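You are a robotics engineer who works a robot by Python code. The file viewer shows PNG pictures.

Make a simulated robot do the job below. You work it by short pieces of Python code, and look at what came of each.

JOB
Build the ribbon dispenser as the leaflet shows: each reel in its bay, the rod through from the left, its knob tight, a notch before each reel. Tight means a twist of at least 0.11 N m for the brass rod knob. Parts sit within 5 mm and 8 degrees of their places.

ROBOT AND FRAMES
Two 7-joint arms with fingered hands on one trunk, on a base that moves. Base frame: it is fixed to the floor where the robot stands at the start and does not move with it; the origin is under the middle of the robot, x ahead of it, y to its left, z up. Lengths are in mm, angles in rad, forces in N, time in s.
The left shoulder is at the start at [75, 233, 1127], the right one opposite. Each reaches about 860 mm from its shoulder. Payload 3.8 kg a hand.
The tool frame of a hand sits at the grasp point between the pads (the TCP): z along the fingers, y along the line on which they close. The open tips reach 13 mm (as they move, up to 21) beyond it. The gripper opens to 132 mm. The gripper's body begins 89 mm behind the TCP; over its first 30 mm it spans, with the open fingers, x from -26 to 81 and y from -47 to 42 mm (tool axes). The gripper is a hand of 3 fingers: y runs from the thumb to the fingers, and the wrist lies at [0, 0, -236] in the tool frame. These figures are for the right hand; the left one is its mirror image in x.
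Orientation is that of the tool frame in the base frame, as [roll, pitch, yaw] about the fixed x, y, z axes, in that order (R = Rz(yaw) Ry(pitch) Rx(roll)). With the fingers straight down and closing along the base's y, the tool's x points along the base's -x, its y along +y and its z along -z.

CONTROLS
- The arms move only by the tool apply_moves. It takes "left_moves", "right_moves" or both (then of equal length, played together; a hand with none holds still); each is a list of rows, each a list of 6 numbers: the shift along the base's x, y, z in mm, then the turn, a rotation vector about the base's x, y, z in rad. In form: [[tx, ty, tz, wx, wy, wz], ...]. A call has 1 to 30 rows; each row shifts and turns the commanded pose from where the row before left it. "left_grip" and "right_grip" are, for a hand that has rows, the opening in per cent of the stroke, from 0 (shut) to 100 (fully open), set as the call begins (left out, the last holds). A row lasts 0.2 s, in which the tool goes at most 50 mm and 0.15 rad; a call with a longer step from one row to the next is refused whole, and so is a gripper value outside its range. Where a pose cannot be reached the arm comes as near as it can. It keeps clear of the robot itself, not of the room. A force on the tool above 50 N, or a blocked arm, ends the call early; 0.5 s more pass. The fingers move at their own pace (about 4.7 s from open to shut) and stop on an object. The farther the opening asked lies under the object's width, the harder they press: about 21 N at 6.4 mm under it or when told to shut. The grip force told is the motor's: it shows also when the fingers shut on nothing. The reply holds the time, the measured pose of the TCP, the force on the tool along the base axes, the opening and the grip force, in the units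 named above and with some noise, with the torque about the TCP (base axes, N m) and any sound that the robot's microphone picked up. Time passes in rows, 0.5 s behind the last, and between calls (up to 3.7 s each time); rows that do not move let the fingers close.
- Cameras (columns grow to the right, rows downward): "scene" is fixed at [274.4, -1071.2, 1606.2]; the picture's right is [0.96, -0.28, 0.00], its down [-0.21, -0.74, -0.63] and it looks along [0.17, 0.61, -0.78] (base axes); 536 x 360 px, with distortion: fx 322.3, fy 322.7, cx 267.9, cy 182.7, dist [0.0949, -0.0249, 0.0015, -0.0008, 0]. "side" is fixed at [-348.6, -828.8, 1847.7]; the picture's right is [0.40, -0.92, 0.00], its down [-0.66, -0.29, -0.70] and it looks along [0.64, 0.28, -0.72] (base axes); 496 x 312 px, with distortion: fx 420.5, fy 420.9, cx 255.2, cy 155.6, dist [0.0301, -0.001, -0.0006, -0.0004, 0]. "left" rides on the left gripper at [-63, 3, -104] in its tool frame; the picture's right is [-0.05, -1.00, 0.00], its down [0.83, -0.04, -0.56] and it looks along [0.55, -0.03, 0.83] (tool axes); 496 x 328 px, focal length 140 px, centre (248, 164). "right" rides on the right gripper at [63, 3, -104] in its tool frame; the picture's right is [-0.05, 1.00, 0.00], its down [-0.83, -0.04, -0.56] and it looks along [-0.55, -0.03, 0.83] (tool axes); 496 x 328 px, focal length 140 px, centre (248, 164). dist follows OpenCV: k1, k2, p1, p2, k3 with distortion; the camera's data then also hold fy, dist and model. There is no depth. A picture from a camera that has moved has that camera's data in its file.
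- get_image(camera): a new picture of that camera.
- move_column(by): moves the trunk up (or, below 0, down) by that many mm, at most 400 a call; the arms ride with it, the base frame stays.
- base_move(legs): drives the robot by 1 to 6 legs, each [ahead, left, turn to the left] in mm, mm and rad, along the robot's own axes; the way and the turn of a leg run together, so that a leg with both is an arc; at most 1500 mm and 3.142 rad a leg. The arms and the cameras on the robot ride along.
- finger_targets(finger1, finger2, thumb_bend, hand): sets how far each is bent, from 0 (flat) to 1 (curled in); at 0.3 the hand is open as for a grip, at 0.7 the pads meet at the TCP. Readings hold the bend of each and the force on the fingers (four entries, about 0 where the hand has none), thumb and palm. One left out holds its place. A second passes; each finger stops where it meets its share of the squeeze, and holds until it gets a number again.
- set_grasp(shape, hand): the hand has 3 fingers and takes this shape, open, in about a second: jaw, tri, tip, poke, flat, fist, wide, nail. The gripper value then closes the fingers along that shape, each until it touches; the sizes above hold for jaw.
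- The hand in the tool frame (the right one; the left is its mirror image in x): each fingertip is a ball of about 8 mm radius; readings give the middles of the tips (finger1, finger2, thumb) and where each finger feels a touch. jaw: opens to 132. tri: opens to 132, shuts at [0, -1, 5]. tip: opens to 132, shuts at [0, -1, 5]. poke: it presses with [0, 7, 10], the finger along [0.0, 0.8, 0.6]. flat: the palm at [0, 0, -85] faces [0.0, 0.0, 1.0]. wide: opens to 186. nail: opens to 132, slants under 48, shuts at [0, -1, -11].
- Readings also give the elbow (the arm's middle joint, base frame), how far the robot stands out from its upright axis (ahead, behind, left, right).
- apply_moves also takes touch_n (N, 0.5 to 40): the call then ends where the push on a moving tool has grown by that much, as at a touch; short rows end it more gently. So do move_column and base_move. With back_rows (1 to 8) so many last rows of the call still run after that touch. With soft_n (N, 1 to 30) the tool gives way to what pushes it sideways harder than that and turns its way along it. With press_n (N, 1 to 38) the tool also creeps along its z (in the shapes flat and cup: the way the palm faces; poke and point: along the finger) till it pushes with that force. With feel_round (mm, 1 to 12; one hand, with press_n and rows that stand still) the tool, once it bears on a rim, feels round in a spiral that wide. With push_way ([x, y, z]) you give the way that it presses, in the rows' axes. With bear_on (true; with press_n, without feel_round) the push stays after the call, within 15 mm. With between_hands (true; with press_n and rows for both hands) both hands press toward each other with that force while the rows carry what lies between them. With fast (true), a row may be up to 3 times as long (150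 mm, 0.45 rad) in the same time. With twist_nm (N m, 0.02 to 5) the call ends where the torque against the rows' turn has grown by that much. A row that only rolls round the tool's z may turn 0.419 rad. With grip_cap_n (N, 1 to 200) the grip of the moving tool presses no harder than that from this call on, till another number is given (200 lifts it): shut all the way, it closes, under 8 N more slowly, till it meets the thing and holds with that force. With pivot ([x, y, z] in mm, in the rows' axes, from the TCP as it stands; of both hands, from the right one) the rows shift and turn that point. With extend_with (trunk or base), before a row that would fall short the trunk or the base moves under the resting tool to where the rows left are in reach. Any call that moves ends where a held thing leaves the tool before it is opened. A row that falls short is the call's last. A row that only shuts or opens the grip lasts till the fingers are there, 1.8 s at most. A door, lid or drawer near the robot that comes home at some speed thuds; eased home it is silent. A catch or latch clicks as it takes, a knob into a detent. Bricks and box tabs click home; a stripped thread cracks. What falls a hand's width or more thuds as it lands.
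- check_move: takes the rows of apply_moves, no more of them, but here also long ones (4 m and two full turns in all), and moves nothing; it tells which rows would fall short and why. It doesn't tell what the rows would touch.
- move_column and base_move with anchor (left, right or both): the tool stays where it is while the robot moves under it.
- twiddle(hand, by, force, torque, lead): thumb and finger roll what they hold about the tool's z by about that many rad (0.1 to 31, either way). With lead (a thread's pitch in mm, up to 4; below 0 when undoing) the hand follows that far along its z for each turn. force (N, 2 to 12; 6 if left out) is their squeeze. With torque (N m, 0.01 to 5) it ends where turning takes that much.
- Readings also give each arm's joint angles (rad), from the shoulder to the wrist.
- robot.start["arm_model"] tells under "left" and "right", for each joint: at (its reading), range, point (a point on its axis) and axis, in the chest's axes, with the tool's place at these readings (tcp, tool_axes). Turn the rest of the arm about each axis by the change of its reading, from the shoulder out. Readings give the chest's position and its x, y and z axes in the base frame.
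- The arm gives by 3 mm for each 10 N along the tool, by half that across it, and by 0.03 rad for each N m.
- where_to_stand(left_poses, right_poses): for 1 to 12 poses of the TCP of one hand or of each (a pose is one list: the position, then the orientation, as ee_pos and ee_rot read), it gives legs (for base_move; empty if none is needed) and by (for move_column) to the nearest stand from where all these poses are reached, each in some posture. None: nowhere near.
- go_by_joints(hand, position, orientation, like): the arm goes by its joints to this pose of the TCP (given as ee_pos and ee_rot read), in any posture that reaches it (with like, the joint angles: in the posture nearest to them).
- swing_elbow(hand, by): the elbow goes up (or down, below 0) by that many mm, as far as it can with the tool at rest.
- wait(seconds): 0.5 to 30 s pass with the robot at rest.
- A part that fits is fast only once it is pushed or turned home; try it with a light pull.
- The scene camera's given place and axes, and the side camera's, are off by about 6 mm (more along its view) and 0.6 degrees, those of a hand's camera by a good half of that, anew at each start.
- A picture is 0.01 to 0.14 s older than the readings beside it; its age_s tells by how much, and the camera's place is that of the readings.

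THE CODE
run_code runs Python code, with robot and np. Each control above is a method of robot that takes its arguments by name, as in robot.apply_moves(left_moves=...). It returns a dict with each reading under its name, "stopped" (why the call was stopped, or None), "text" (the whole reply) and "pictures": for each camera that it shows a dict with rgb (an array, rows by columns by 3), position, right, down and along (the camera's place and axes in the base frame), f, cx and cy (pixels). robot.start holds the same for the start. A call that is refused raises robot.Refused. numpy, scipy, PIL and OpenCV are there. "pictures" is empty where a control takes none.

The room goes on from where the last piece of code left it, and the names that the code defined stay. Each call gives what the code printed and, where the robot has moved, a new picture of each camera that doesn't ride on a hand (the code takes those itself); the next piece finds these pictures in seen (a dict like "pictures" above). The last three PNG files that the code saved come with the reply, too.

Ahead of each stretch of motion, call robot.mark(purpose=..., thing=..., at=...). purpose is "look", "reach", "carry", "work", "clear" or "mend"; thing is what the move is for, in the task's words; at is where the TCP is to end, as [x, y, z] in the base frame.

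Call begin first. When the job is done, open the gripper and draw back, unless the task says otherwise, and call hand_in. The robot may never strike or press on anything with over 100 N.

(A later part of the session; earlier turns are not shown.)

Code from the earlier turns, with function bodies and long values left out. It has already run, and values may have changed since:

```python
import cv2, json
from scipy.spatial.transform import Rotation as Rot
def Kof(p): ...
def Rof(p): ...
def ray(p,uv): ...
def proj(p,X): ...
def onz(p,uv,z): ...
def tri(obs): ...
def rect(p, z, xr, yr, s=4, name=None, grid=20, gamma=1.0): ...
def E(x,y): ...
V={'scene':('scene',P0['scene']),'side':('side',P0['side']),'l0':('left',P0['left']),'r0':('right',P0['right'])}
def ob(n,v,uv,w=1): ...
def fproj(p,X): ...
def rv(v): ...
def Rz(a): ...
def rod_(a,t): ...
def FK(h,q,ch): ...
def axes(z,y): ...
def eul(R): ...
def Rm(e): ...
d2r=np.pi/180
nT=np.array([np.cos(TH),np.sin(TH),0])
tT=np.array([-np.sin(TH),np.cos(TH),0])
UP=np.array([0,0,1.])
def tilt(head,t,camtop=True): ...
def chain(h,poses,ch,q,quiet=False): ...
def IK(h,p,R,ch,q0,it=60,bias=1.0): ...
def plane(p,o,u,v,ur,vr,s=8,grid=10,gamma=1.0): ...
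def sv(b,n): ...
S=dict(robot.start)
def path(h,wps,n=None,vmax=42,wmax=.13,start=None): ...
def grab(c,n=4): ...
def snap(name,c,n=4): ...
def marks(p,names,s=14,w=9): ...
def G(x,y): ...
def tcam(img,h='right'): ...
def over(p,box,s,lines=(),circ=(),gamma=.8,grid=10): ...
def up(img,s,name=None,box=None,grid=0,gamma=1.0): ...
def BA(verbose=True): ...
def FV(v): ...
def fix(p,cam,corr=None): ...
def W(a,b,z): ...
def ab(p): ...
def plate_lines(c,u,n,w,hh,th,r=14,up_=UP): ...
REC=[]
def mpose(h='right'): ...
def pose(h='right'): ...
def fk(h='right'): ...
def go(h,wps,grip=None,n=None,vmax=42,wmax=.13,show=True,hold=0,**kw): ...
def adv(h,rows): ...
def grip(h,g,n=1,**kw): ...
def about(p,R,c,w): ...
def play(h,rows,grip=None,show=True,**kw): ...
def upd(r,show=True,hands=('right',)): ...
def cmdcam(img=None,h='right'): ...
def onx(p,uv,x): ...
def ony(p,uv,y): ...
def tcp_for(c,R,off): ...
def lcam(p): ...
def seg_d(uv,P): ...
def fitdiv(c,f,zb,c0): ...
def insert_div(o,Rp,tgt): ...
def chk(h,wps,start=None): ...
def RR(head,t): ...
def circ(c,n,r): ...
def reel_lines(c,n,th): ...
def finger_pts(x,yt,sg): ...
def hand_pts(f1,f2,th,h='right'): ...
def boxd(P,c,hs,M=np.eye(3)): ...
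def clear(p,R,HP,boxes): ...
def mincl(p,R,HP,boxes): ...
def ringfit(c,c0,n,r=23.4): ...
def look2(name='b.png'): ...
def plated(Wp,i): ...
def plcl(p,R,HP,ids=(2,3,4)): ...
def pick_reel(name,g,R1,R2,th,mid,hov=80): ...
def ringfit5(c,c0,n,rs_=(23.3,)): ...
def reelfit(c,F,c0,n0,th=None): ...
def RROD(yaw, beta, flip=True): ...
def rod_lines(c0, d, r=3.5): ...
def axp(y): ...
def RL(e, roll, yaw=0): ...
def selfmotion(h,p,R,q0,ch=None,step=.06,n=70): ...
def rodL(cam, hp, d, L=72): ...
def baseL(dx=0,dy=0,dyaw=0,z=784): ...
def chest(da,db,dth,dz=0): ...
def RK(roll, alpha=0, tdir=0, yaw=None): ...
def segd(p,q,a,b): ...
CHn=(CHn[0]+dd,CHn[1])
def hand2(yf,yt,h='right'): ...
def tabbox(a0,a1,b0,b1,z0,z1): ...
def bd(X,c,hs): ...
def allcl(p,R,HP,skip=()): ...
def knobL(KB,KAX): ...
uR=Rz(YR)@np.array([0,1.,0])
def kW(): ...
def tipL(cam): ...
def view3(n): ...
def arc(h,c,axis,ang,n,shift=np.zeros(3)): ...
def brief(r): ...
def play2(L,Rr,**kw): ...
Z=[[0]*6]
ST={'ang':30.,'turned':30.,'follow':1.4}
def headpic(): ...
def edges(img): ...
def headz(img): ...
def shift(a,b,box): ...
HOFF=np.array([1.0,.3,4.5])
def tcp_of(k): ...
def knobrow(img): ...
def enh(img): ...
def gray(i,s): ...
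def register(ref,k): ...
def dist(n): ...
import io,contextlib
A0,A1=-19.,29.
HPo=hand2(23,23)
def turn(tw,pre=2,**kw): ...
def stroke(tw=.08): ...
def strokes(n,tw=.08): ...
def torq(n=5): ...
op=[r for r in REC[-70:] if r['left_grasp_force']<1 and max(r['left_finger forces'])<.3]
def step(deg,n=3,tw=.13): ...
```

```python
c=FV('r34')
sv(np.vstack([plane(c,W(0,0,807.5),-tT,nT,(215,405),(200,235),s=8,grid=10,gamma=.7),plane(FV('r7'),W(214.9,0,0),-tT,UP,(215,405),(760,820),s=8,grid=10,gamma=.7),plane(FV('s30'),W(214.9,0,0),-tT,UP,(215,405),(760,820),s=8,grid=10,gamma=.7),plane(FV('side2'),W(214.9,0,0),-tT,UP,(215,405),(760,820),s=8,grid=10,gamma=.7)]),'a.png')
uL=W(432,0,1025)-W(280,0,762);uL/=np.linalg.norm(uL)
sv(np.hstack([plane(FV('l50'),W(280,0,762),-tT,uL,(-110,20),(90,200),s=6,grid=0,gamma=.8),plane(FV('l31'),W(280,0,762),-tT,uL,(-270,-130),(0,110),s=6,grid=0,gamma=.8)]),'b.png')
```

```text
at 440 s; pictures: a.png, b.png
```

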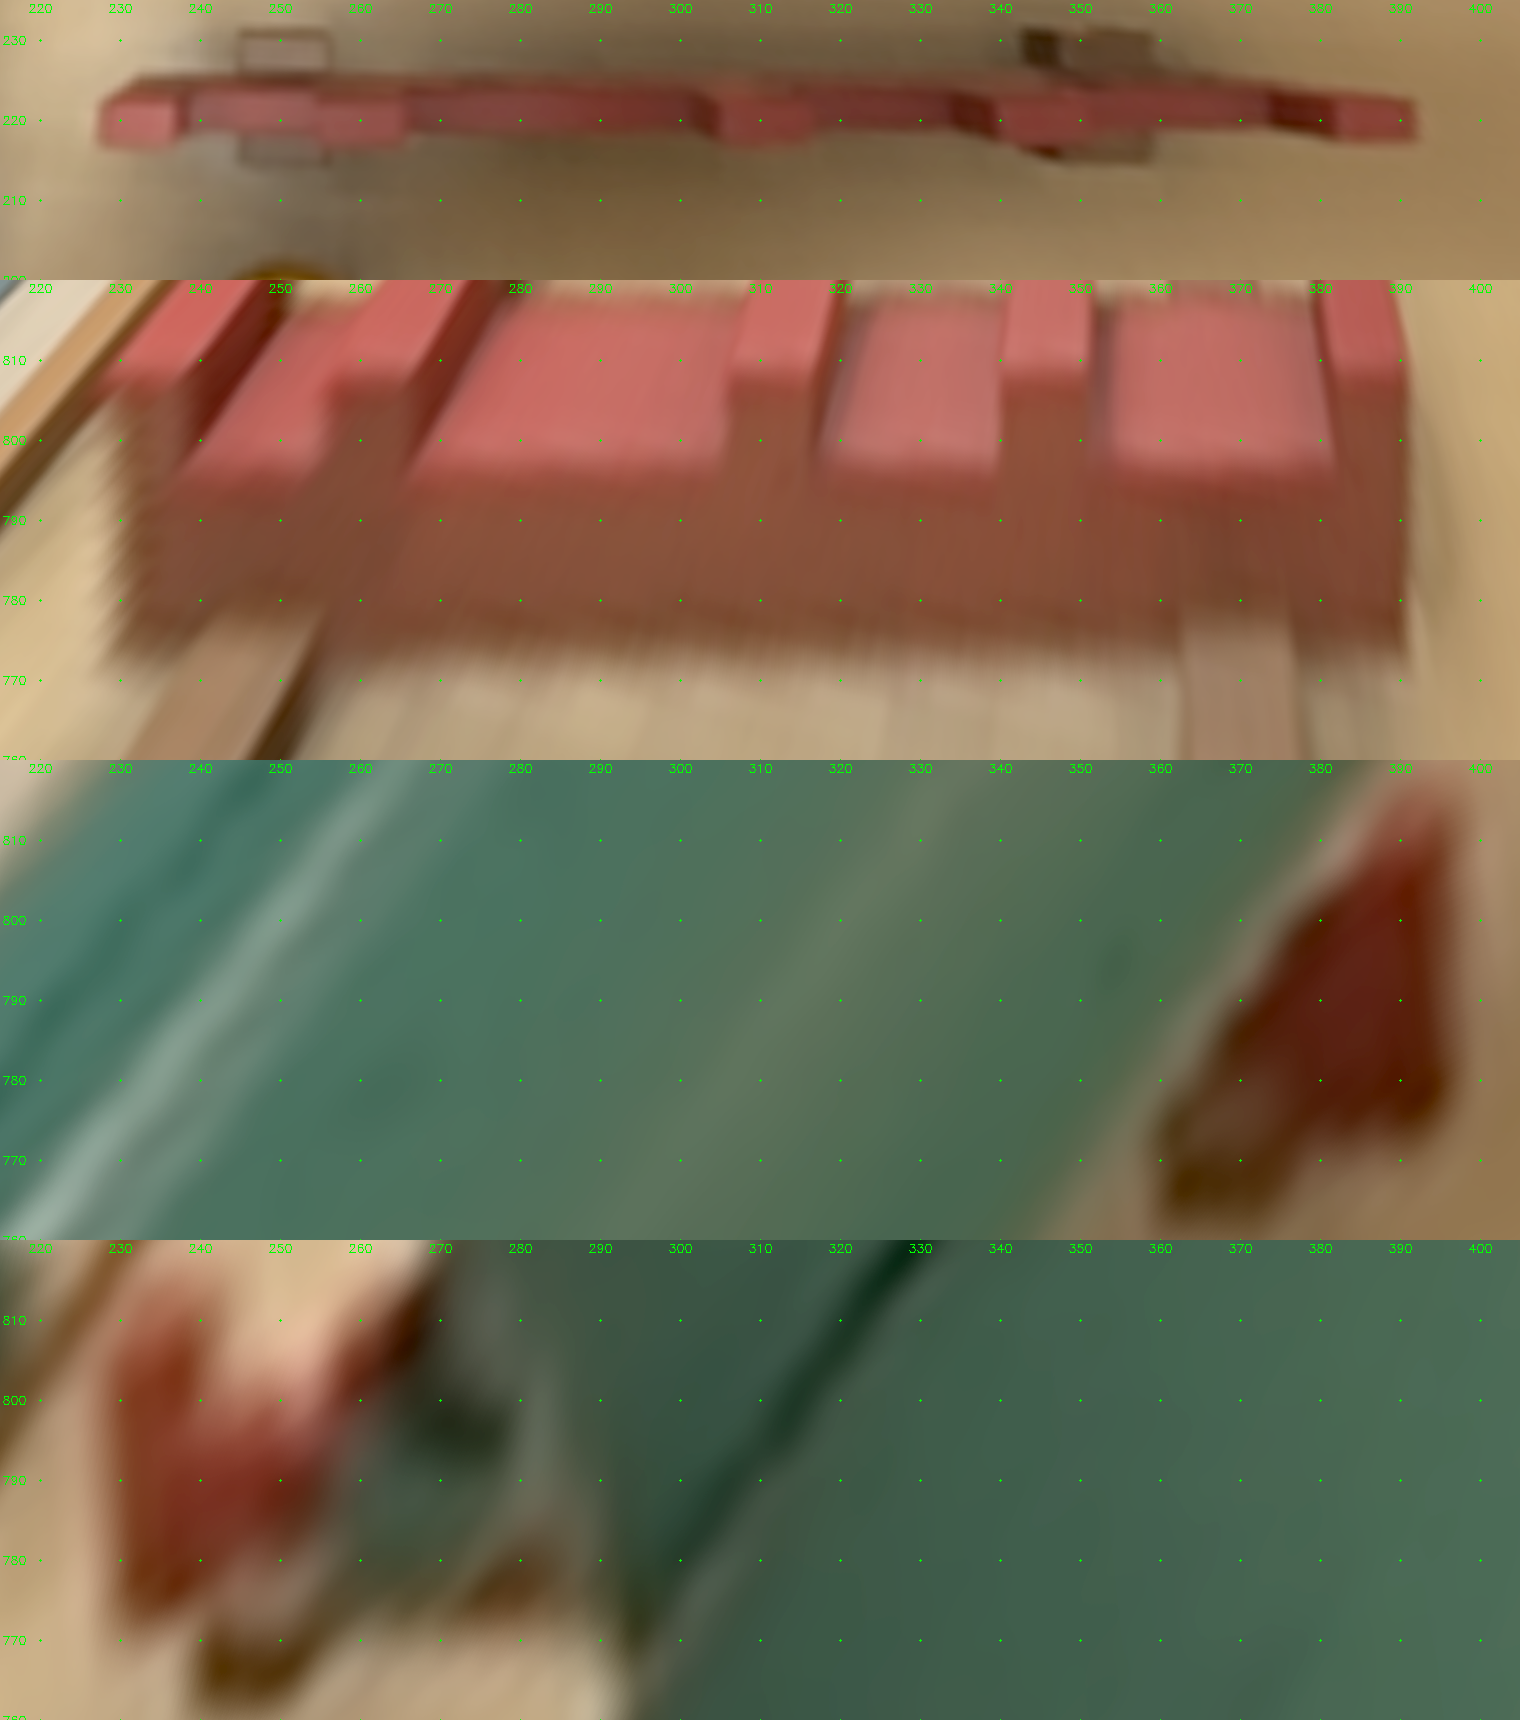

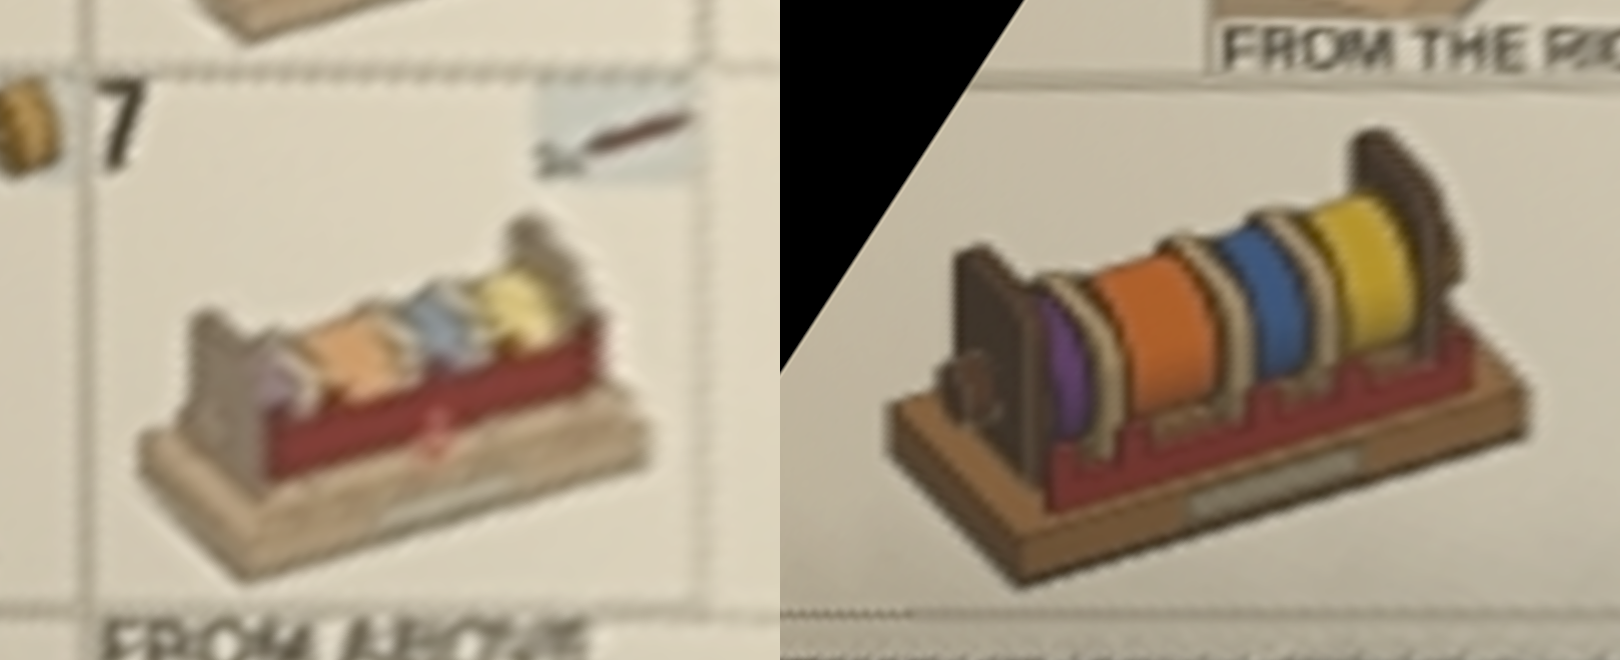

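```python
def RBAR(n,beta=18):
    t=np.cross(UP,n);R0=np.array([n,-t,-UP]).T
    return rv(-t*beta*d2r)@R0@rv([0,0,11.1*d2r])
POFF=np.array([6,0,4.3])
Rb1=RBAR(nT);PB=W(219,-328.3,804.3)
pb1=tcp_for(PB+UP*24,Rb1,POFF)
nG=Rz(-.011)@np.array([1.,0,0]);Rb2=RBAR(nG);PG=np.array([581.3,-226.5,805.3])
qR=np.array(S['right_joint angles'])
qF=IK('right',pb1,Rb1,CHn,[1.7,1.0,-1.5,1.7,-1.7,1.3,0],9,bias=0)[0];qF=IK('right',pb1,Rb1,CHn,qF,8,bias=0)[0];print(qF)
Rs=[FK('right',qR+(qF-qR)*s,CHn)[1] for s in(.08,.3,.55,.8)]
p,R=pose('right')
wR=[(p-uR*19+UP*4,R),(p-uR*30+UP*25,Rs[0]),(np.array([612,-385,872.]),Rs[1]),(np.array([595,-460,895.]),Rs[2]),(np.array([570,-540,878.]),Rs[3]),(pb1,Rb1)]
rowsR=path('right',wR,vmax=30,wmax=.15)
pl,Rl=pose('left');wL=[(pl+uR*20+UP*3,Rl),(pl+uR*32+UP*20,Rl)]
rowsL=path('left',wL,vmax=10)
q=qR.copy();HPb=hand2(36,36);HPb[51:55,3]=[30,31,32,35]
for i,w in enumerate(rowsR):
    p=p+np.array(w[:3]);R=rv(w[3:])@R;H_=HPo if i<2 else HPb
    q,e,er,ps=IK('right',p,R,CHn,q,8)
    Wp=p+H_[:,:3]@R.T;A_=np.c_[Wp@nT-525,Wp@tT];near=A_[:,1]+H_[:,3]>-125
    if i<5 or i%3==0 or i==len(rowsR)-1: print(i,q.round(2),'%.0f'%e,allcl(p,R,H_),'maxa %.0f'%((A_[near,0]+H_[near,3]).max() if near.any() else 0))
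print(len(rowsR),len(rowsL))
pg2=tcp_for(PG,Rb2,POFF)
print(allcl(pg2,Rb2,hand2(31,31)),allcl(pg2,Rb2,HPb))
chk('right',wR+[(pb1-UP*26,Rb1),(pb1+UP*30,Rb1),(pg2+UP*50,Rb2),(pg2-UP*3,Rb2)]);chk('left',wL)
```

```text
[ 1.74  1.32 -1.51  2.19 -1.97  1.27  0.23]
0 [ 1.5   0.75 -1.62  1.21  0.19  0.95  2.74] 0 {'bar': 6.9, 'pl4': 10.8, 'base': 7.0} maxa 255
1 [ 1.52  0.77 -1.62  1.21  0.16  0.98  2.71] 0 {} maxa 246
2 [ 1.55  0.77 -1.62  1.19  0.1   1.03  2.65] 0 {} maxa 253
3 [ 1.58  0.77 -1.62  1.17  0.05  1.07  2.58] 0 {} maxa 256
4 [ 1.61  0.76 -1.62  1.13 -0.01  1.14  2.5 ] 0 {} maxa 261
6 [ 1.65  0.75 -1.61  1.06 -0.12  1.25  2.33] 0 {} maxa 269
9 [ 1.73  0.77 -1.59  1.05 -0.29  1.36  2.06] 0 {} maxa 264
12 [ 1.79  0.79 -1.58  1.05 -0.45  1.46  1.76] 0 {} maxa 241
15 [ 1.85  0.84 -1.56  1.13 -0.62  1.51  1.46] 0 {} maxa 0
18 [ 1.9   0.94 -1.55  1.3  -0.8   1.48  1.17] 0 {} maxa 0
21 [ 1.93  1.01 -1.54  1.46 -0.99  1.46  0.9 ] 0 {} maxa 0
24 [ 1.94  1.13 -1.55  1.69 -1.2   1.38  0.65] 0 {} maxa 0
27 [ 1.93  1.22 -1.58  1.91 -1.46  1.31  0.45] 0 {} maxa 0
30 [ 1.9   1.29 -1.65  2.12 -1.81  1.22  0.31] 0 {} maxa 0
32 [ 1.87  1.32 -1.68  2.19 -1.96  1.19  0.26] 0 {'bar': 11.8} maxa 0
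33 6
{'pl2': 9.0, 'pl3': 9.1, 'base': 9.1} {'pl2': 11.7, 'base': 9.5}
every row is in reach
every row is in reach
at 440 s; pictures: scene, side
```

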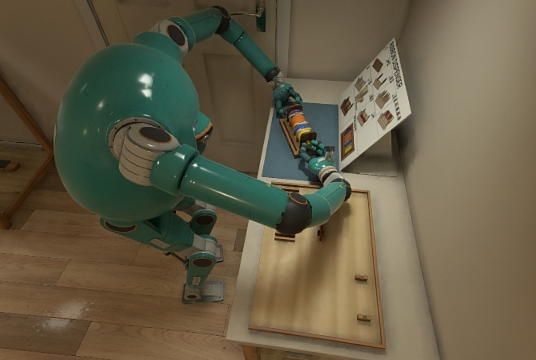

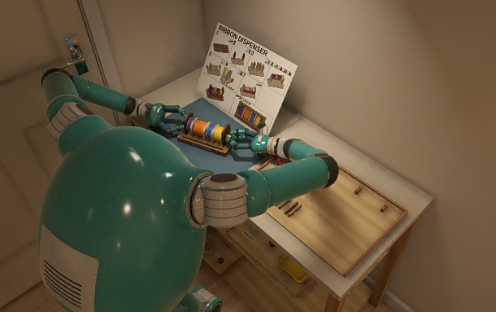

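```python
robot.mark(purpose='clear',thing='brass rod knob and rod',at=wR[1][0].round().tolist())
L=Z*2+path('left',wL,n=6);Rr=Z*2+path('right',wR[:2],n=6,vmax=10,wmax=.15)
print(len(L),len(Rr))
while len(L)<len(Rr): L=L+Z
r=play2(L,Rr,left_grip=20,right_grip=22)
view3(51)
if not r['stopped'] and max(S['right_finger forces']+S['left_finger forces'])<.6:
    robot.mark(purpose='reach',thing='red notched bar',at=pb1.round().tolist())
    rows=path('right',wR[2:],vmax=30,wmax=.15);print(len(rows))
    r=play('right',rows,grip=42)
cR=snap('r52','right',6);cD=snap('s52','side',6);cS=snap('c52','scene',6);cL=snap('l52','left',6)
sv(up(cR['rgb'],3,gamma=.8),'b.png')
```

```text
8 9
t 442.7 None []
   l y -80.7/-81.1 F [0.0, 0.5, -0.6] T [0.03, -0.02, -0.03] w 27.5 ff [0. 0. 0.]
   r y -336.1/-335.5 F [-0.5, 0.0, -0.4] T [0.03, -0.03, -0.01] w 29.8 ff [0.1 0.  0.1]
29
t 448.8 stopped: None {} chest [147.0, -290.8, 1110.5]
  right [554.0, -585.5, 830.1] fk [ 553.2 -585.   830.9] [-3.081, -0.302, -0.589] F [0.2, -0.6, 0.0] T [0.02, 0.0, 0.0] w 55.4 g 0.0 
   ff [0.0, 0.1, 0.0, 0.0, 0.0, 0.0] tips [[13.1, 35.8, 4.9], [-11.9, 35.2, 5.5], [0.0, -36.8, 3.5]] q [1.852, 1.326, -1.649, 2.189, -1.951, 1.203, 0.244] elb [340.8, -796.7, 1164.2]
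   cmd [ 555.77 -584.31  830.57]
at 449 s; pictures: scene, side, a.png, b.png
```

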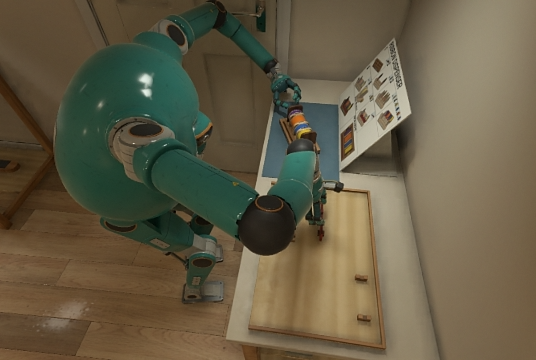

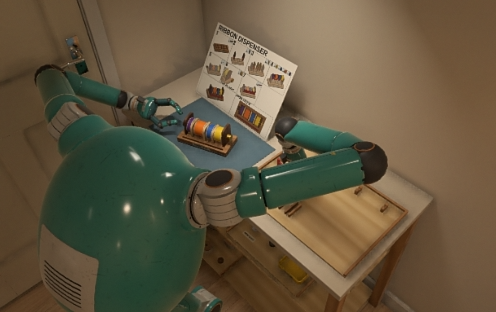

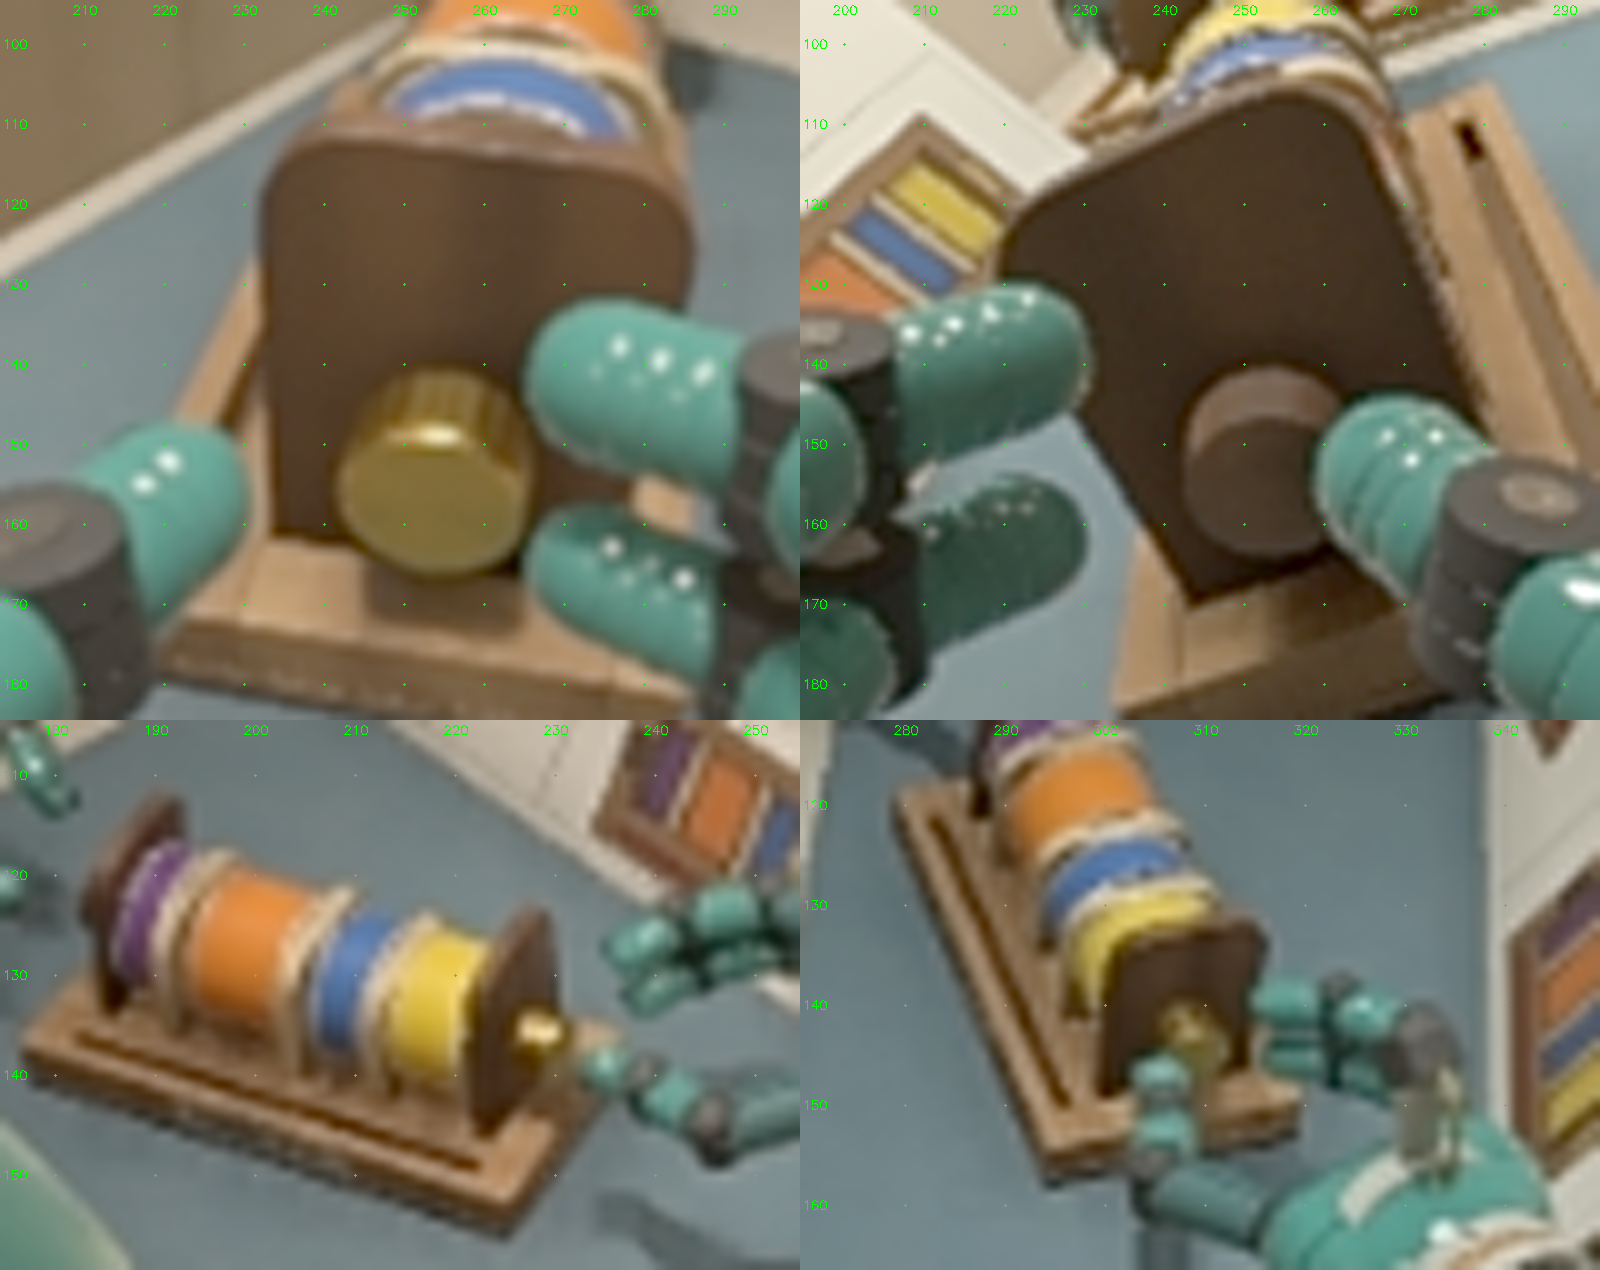

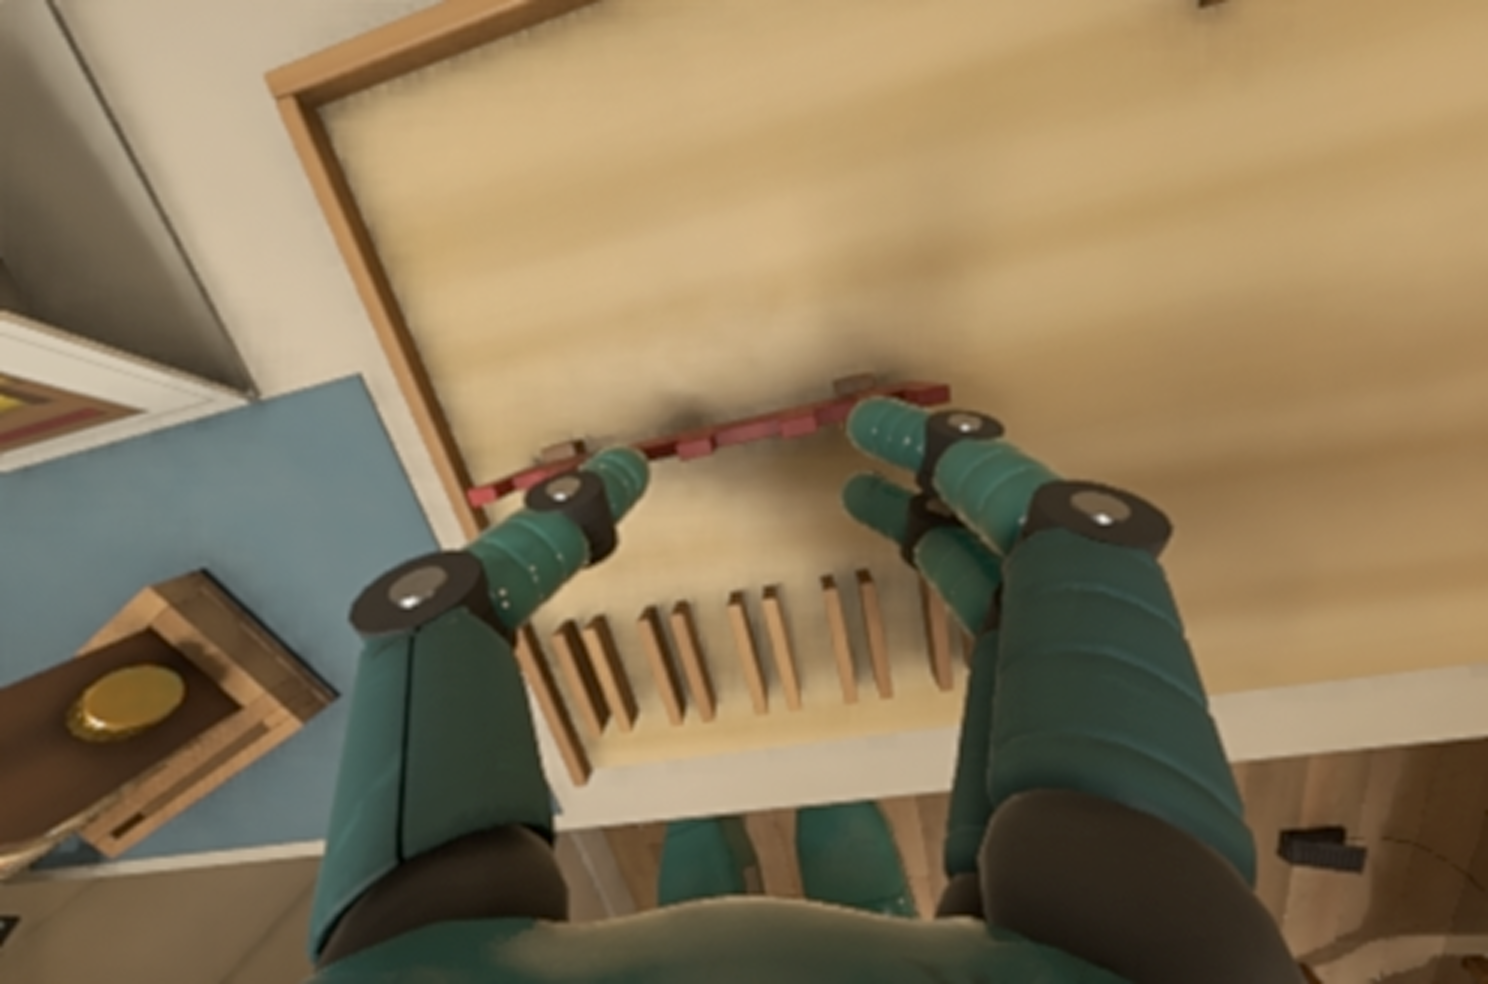

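```python
cc=cmdcam(V['r52'][1]['rgb'],'right');p,R=pose('right');R=mpose('right')[1]
T=np.array([[12,35.6,5],[-12,35.4,5],[0,-36.8,3.8]]);TW=p+T@R.T
print([ab(x) for x in TW],ab(cc['position']))
A=plane(cc,W(0,0,807.5),-tT,nT,(215,405),(195,240),s=8,grid=5,gamma=.7)
Bq=plane(cc,W(0,0,TW[[0,2],2].mean()),-tT,nT,(215,405),(180,240),s=8,grid=5,gamma=.7)
for x in TW: a_=ab(x);cv2.circle(Bq,(int((-a_[1]-215)*8),int((240-a_[0])*8)),64,(255,255,0),1)
sv(np.vstack([A,Bq]),'a.png')
```

```text
[array([ 218.5, -364.3,  827.3]), array([ 196.1, -359.7,  820.2]), array([ 219.7, -291. ,  829.1])] [ 238.8 -340.7  943.3]
at 449 s; pictures: a.png
```

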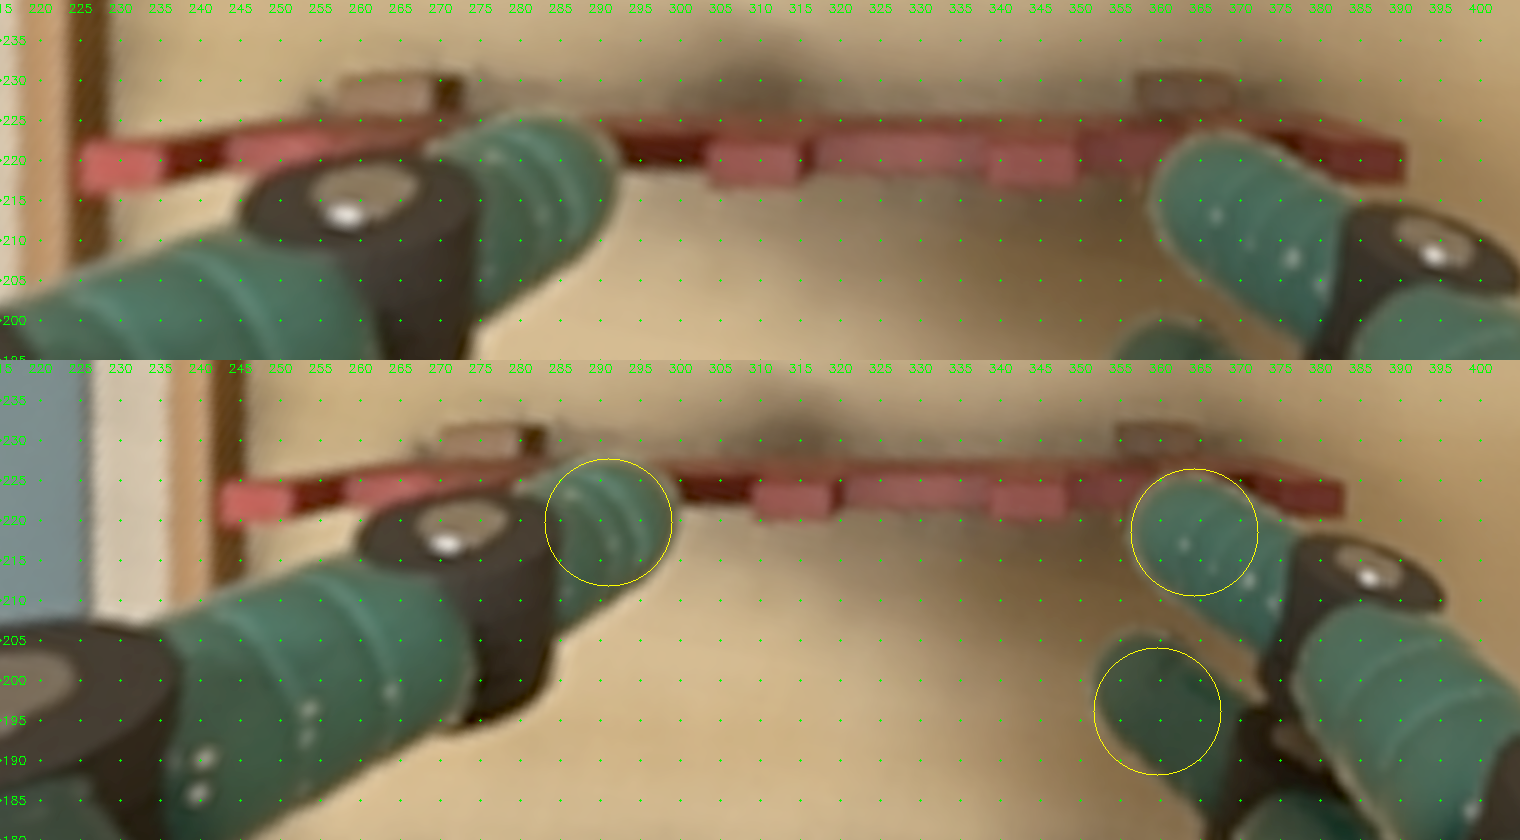

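```python
p,R=pose('right')
p1=p+nT*.7+tT*1.3-UP*14
r=go('right',[(p1,R),(p1-UP*9,R)],vmax=4.5,touch_n=2.5)
def barview(name,zt=807.5):
    cR=snap(name,'right',6)
    cc=cmdcam(V[name][1]['rgb'],'right');p,R=pose('right');R=mpose('right')[1]
    TW=p+np.array(S['right_fingertips'])@R.T;print([ab(x) for x in TW])
    return plane(cc,W(0,0,zt),-tT,nT,(215,405),(190,245),s=8,grid=5,gamma=.7)
A=barview('r53');cS=snap('c53','scene',6);cL=snap('l53','left',6)
sv(A,'a.png');sv(np.hstack([up(cS['rgb'],12,None,(295,185,345,250),10,gamma=.7),up(cL['rgb'],12,None,(255,45,305,110),10,gamma=.7)]),'b.png')
```

```text
t 450.5 stopped: None {'right_touch': [[6.6, 35.8, 13.7], None, None]} chest [146.9, -290.7, 1110.5]
  right [556.5, -584.7, 806.1] fk [ 556.  -585.   809.1] [-3.083, -0.302, -0.591] F [-0.7, -0.2, 2.1] T [-0.06, 0.06, 0.02] w 55.4 g 0.1 
   ff [2.0, 0.1, 0.1, 0.0, 0.0, 0.0] tips [[13.1, 35.8, 4.9], [-11.9, 35.2, 5.5], [0.0, -36.8, 3.5]] q [1.805, 1.295, -1.66, 2.162, -2.007, 1.18, 0.267] elb [347.9, -791.5, 1149.6]
   cmd [ 556.92 -583.37  807.57]
[array([ 220.1, -363.5,  804.8]), array([ 197. , -358.2,  796.8]), array([ 220.4, -289.7,  806.3])]
at 451 s; pictures: scene, side, a.png, b.png
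```

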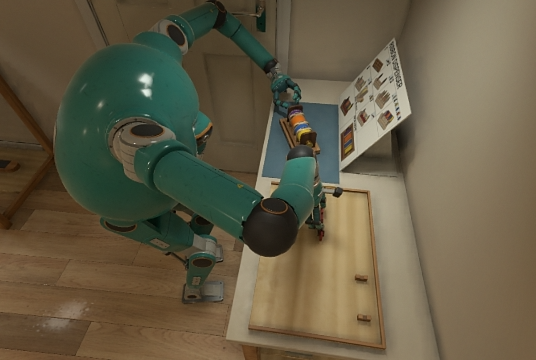

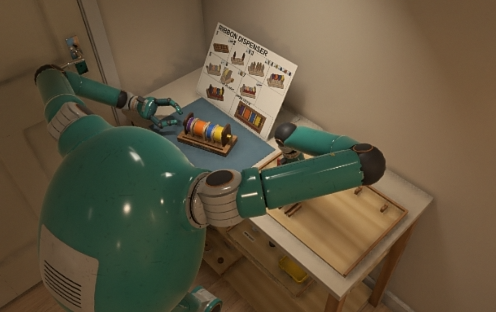

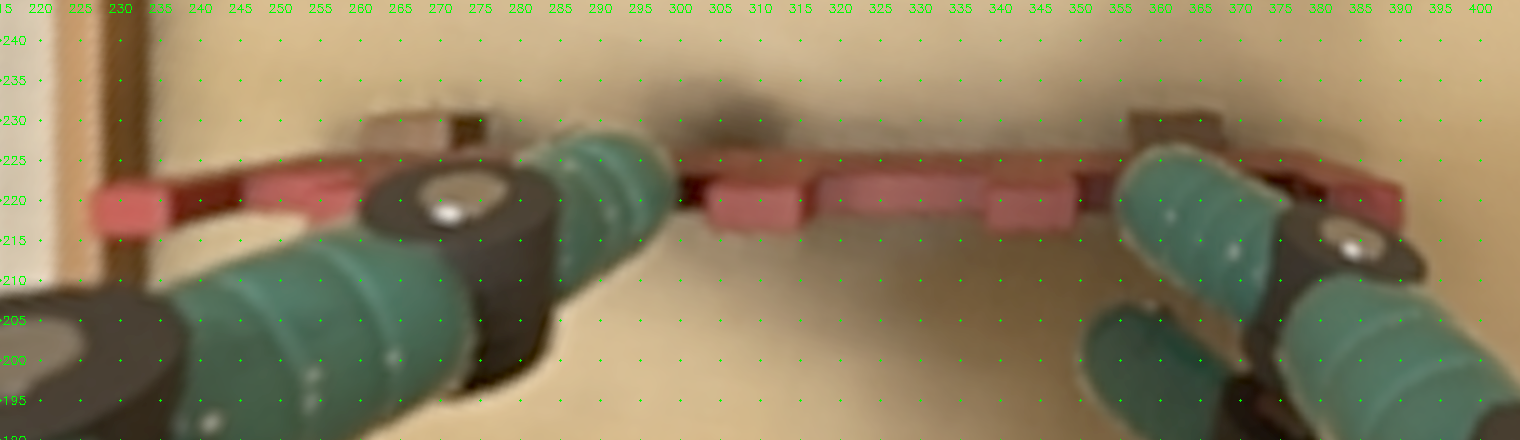

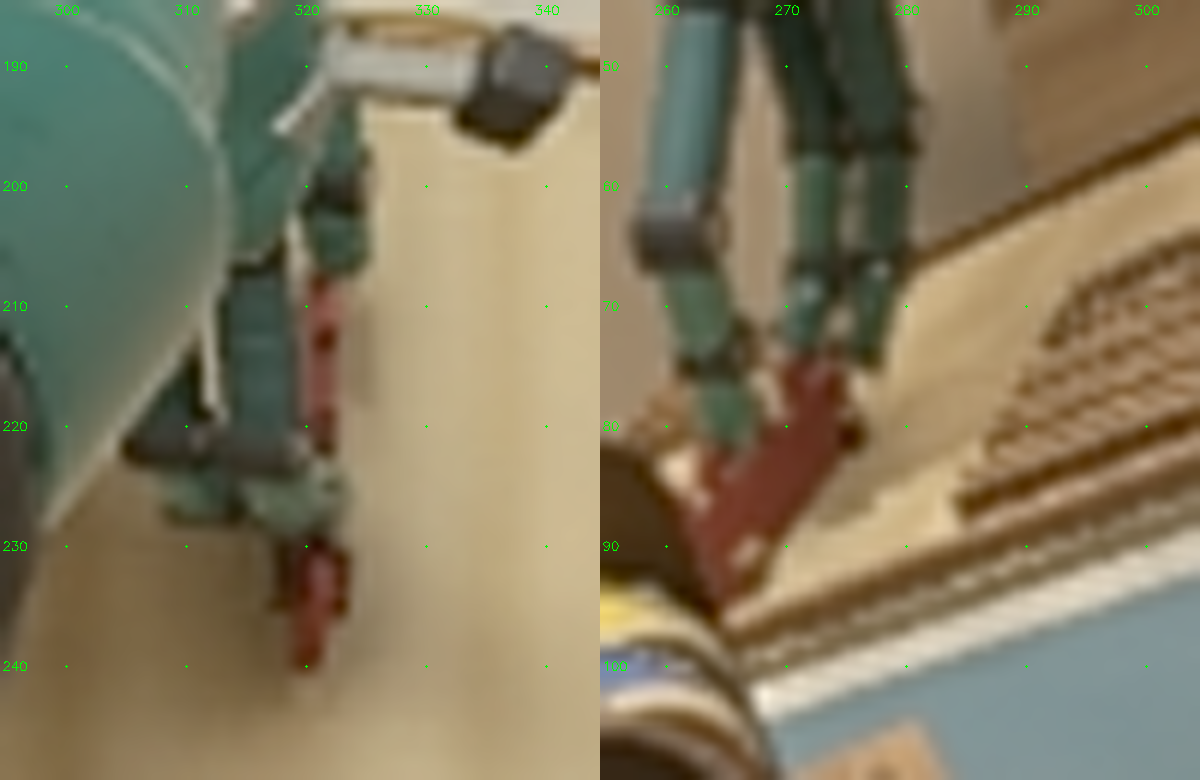

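```python
p,R=pose('right');f1=p+R@np.array([12,35.6,5])
p2,R2=about(p,R,f1,-nT*1.4*d2r)
r=go('right',[(p2+UP*.15-nT*.2,R2)],n=1,hold=1)
r=grip('right',27,n=1,grip_cap_n=14)
A=barview('r54');sv(A,'a.png')
```

```text
t 451.0 stopped: None {'right_touch': [[7.1, 35.4, 14.7], None, [-5.1, -40.5, 14.2]]} chest [147.0, -290.6, 1110.5]
  right [557.2, -584.0, 806.8] fk [ 555.8 -583.4  808.9] [-3.101, -0.308, -0.577] F [0.8, -0.1, 2.9] T [0.0, 0.02, -0.02] w 55.1 g 0.1 
   ff [1.8, 0.0, 0.0, 0.0, 1.1, 0.0] tips [[13.1, 35.8, 4.9], [-11.9, 35.2, 5.5], [-0.5, -35.3, 3.9]] q [1.81, 1.281, -1.663, 2.161, -2.009, 1.197, 0.265] elb [351.8, -790.6, 1148.0]
   cmd [ 556.76 -583.24  806.81]
t 452.5 stopped: None {'left_mean force': [0.14, 0.21, 0.07], 'right_mean force': [0.19, 0.18, 2.64], 'right_touch': [[10.3, 26.2, 6.2], None, [0.1, -22.7, 4.5]]} chest [146.9, -290.6, 1110.5]
  right [557.2, -583.8, 806.8] fk [ 555.1 -583.5  808.1] [-3.1, -0.307, -0.575] F [0.9, 0.4, 1.7] T [0.03, -0.05, 0.03] w 38.0 g 9.8 
   ff [9.6, 0.0, 0.0, 0.0, 11.7, 0.0] tips [[12.0, 30.3, 4.6], [-12.4, 17.3, 3.2], [0.0, -27.1, 3.1]] q [1.808, 1.281, -1.663, 2.161, -2.009, 1.197, 0.267] elb [351.8, -790.6, 1148.0]
   cmd [ 556.76 -583.24  806.81]
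[array([ 220.1, -357.8,  804.9]), array([ 199. , -340.7,  799.3]), array([ 218.1, -299.1,  804.9])]
at 453 s; pictures: scene, side, a.png
```

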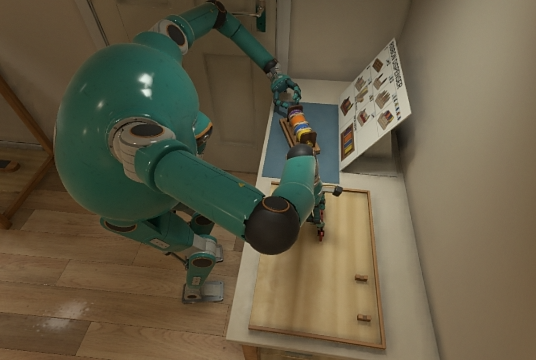

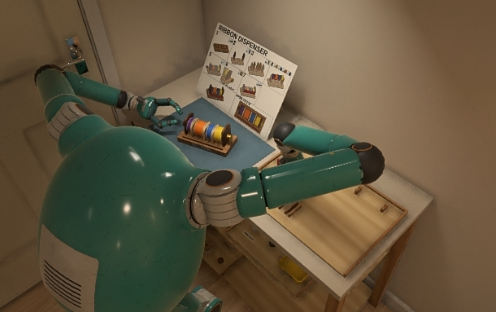

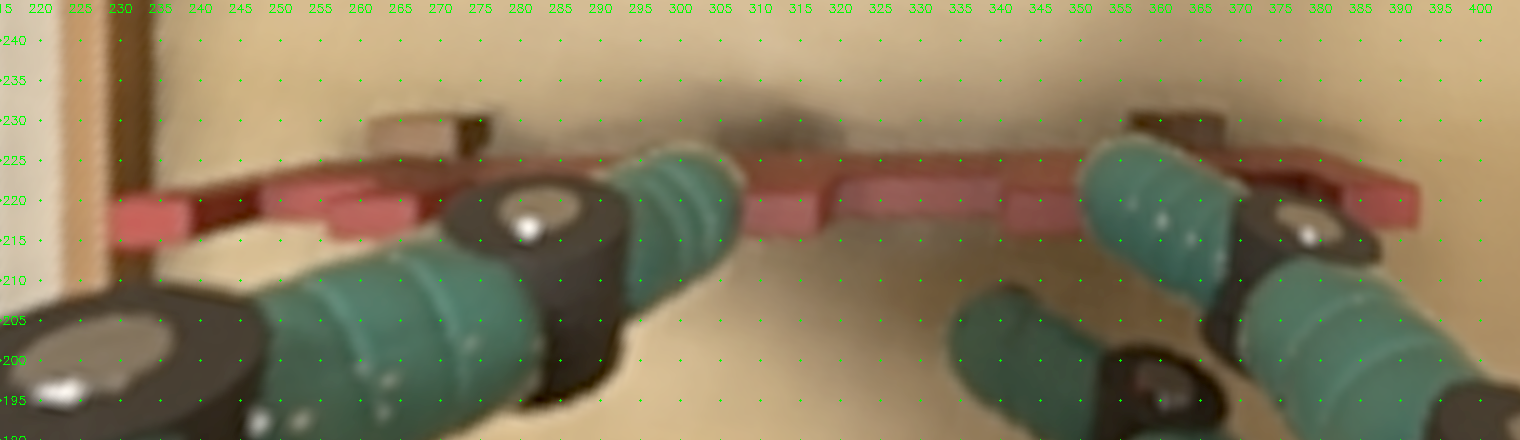

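```python
p,R=pose('right')
Rg=Rz(22.5*d2r-.011)@R
PINCH=np.array([6,1.6,4.2])
pg=tcp_for(np.array([580.5,-226.0,804.9+14+14]),Rg,PINCH)
robot.mark(purpose='carry',thing='red notched bar',at=(pg-UP*27).round().tolist())
r=go('right',[(p+UP*26,R)],vmax=7)
A=barview('r55',807.5+26)
ok=S['right_finger forces'][0]>5 and S['right_finger forces'][4]>5 and abs(S['right_fingertips'][0][1]-S['right_fingertips'][2][1]-57.4)<3.5
w=Rot.from_matrix(Rg@R.T).as_rotvec()
wps=[(np.array([556,-520,852.]),rv(w*.25)@R),(np.array([563,-370,856.]),rv(w*.9)@R),(pg+[-6,-25,12],Rg),(pg,Rg)]
if ok and chk('right',wps): r=go('right',wps,vmax=28,wmax=.08)
cR=snap('r56','right',6);cL=snap('l56','left',6);cD=snap('s56','side',6);cS=snap('c56','scene',6)
sv(A,'a.png');sv(np.hstack([up(cR['rgb'],4,None,(120,50,370,240),20,gamma=.7),up(cL['rgb'],8,None,(235,70,325,165),10,gamma=.7)]),'b.png')
```

```text
t 454.2 stopped: None {'right_touch': [[10.0, 23.8, 6.4], None, [0.8, -22.4, 3.4]]} chest [146.9, -290.8, 1110.8]
  right [556.0, -585.5, 832.5] fk [ 556.4 -584.7  832.8] [-3.101, -0.307, -0.578] F [0.2, 0.1, -0.5] T [0.0, 0.01, 0.03] w 38.0 g 3.4 
   ff [3.5, 0.0, 0.1, 0.1, 3.5, 0.0] tips [[11.6, 30.1, 6.5], [-11.5, 23.8, 6.0], [0.5, -29.7, 4.0]] q [1.873, 1.309, -1.665, 2.176, -1.943, 1.215, 0.239] elb [345.2, -790.0, 1167.4]
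   cmd [ 556.76 -583.24  832.81]
[array([ 220.2, -357.5,  829. ]), array([ 199.5, -347.3,  822.7]), array([ 219.4, -296.7,  830.3])]
at 454 s; pictures: scene, side, a.png, b.png
```

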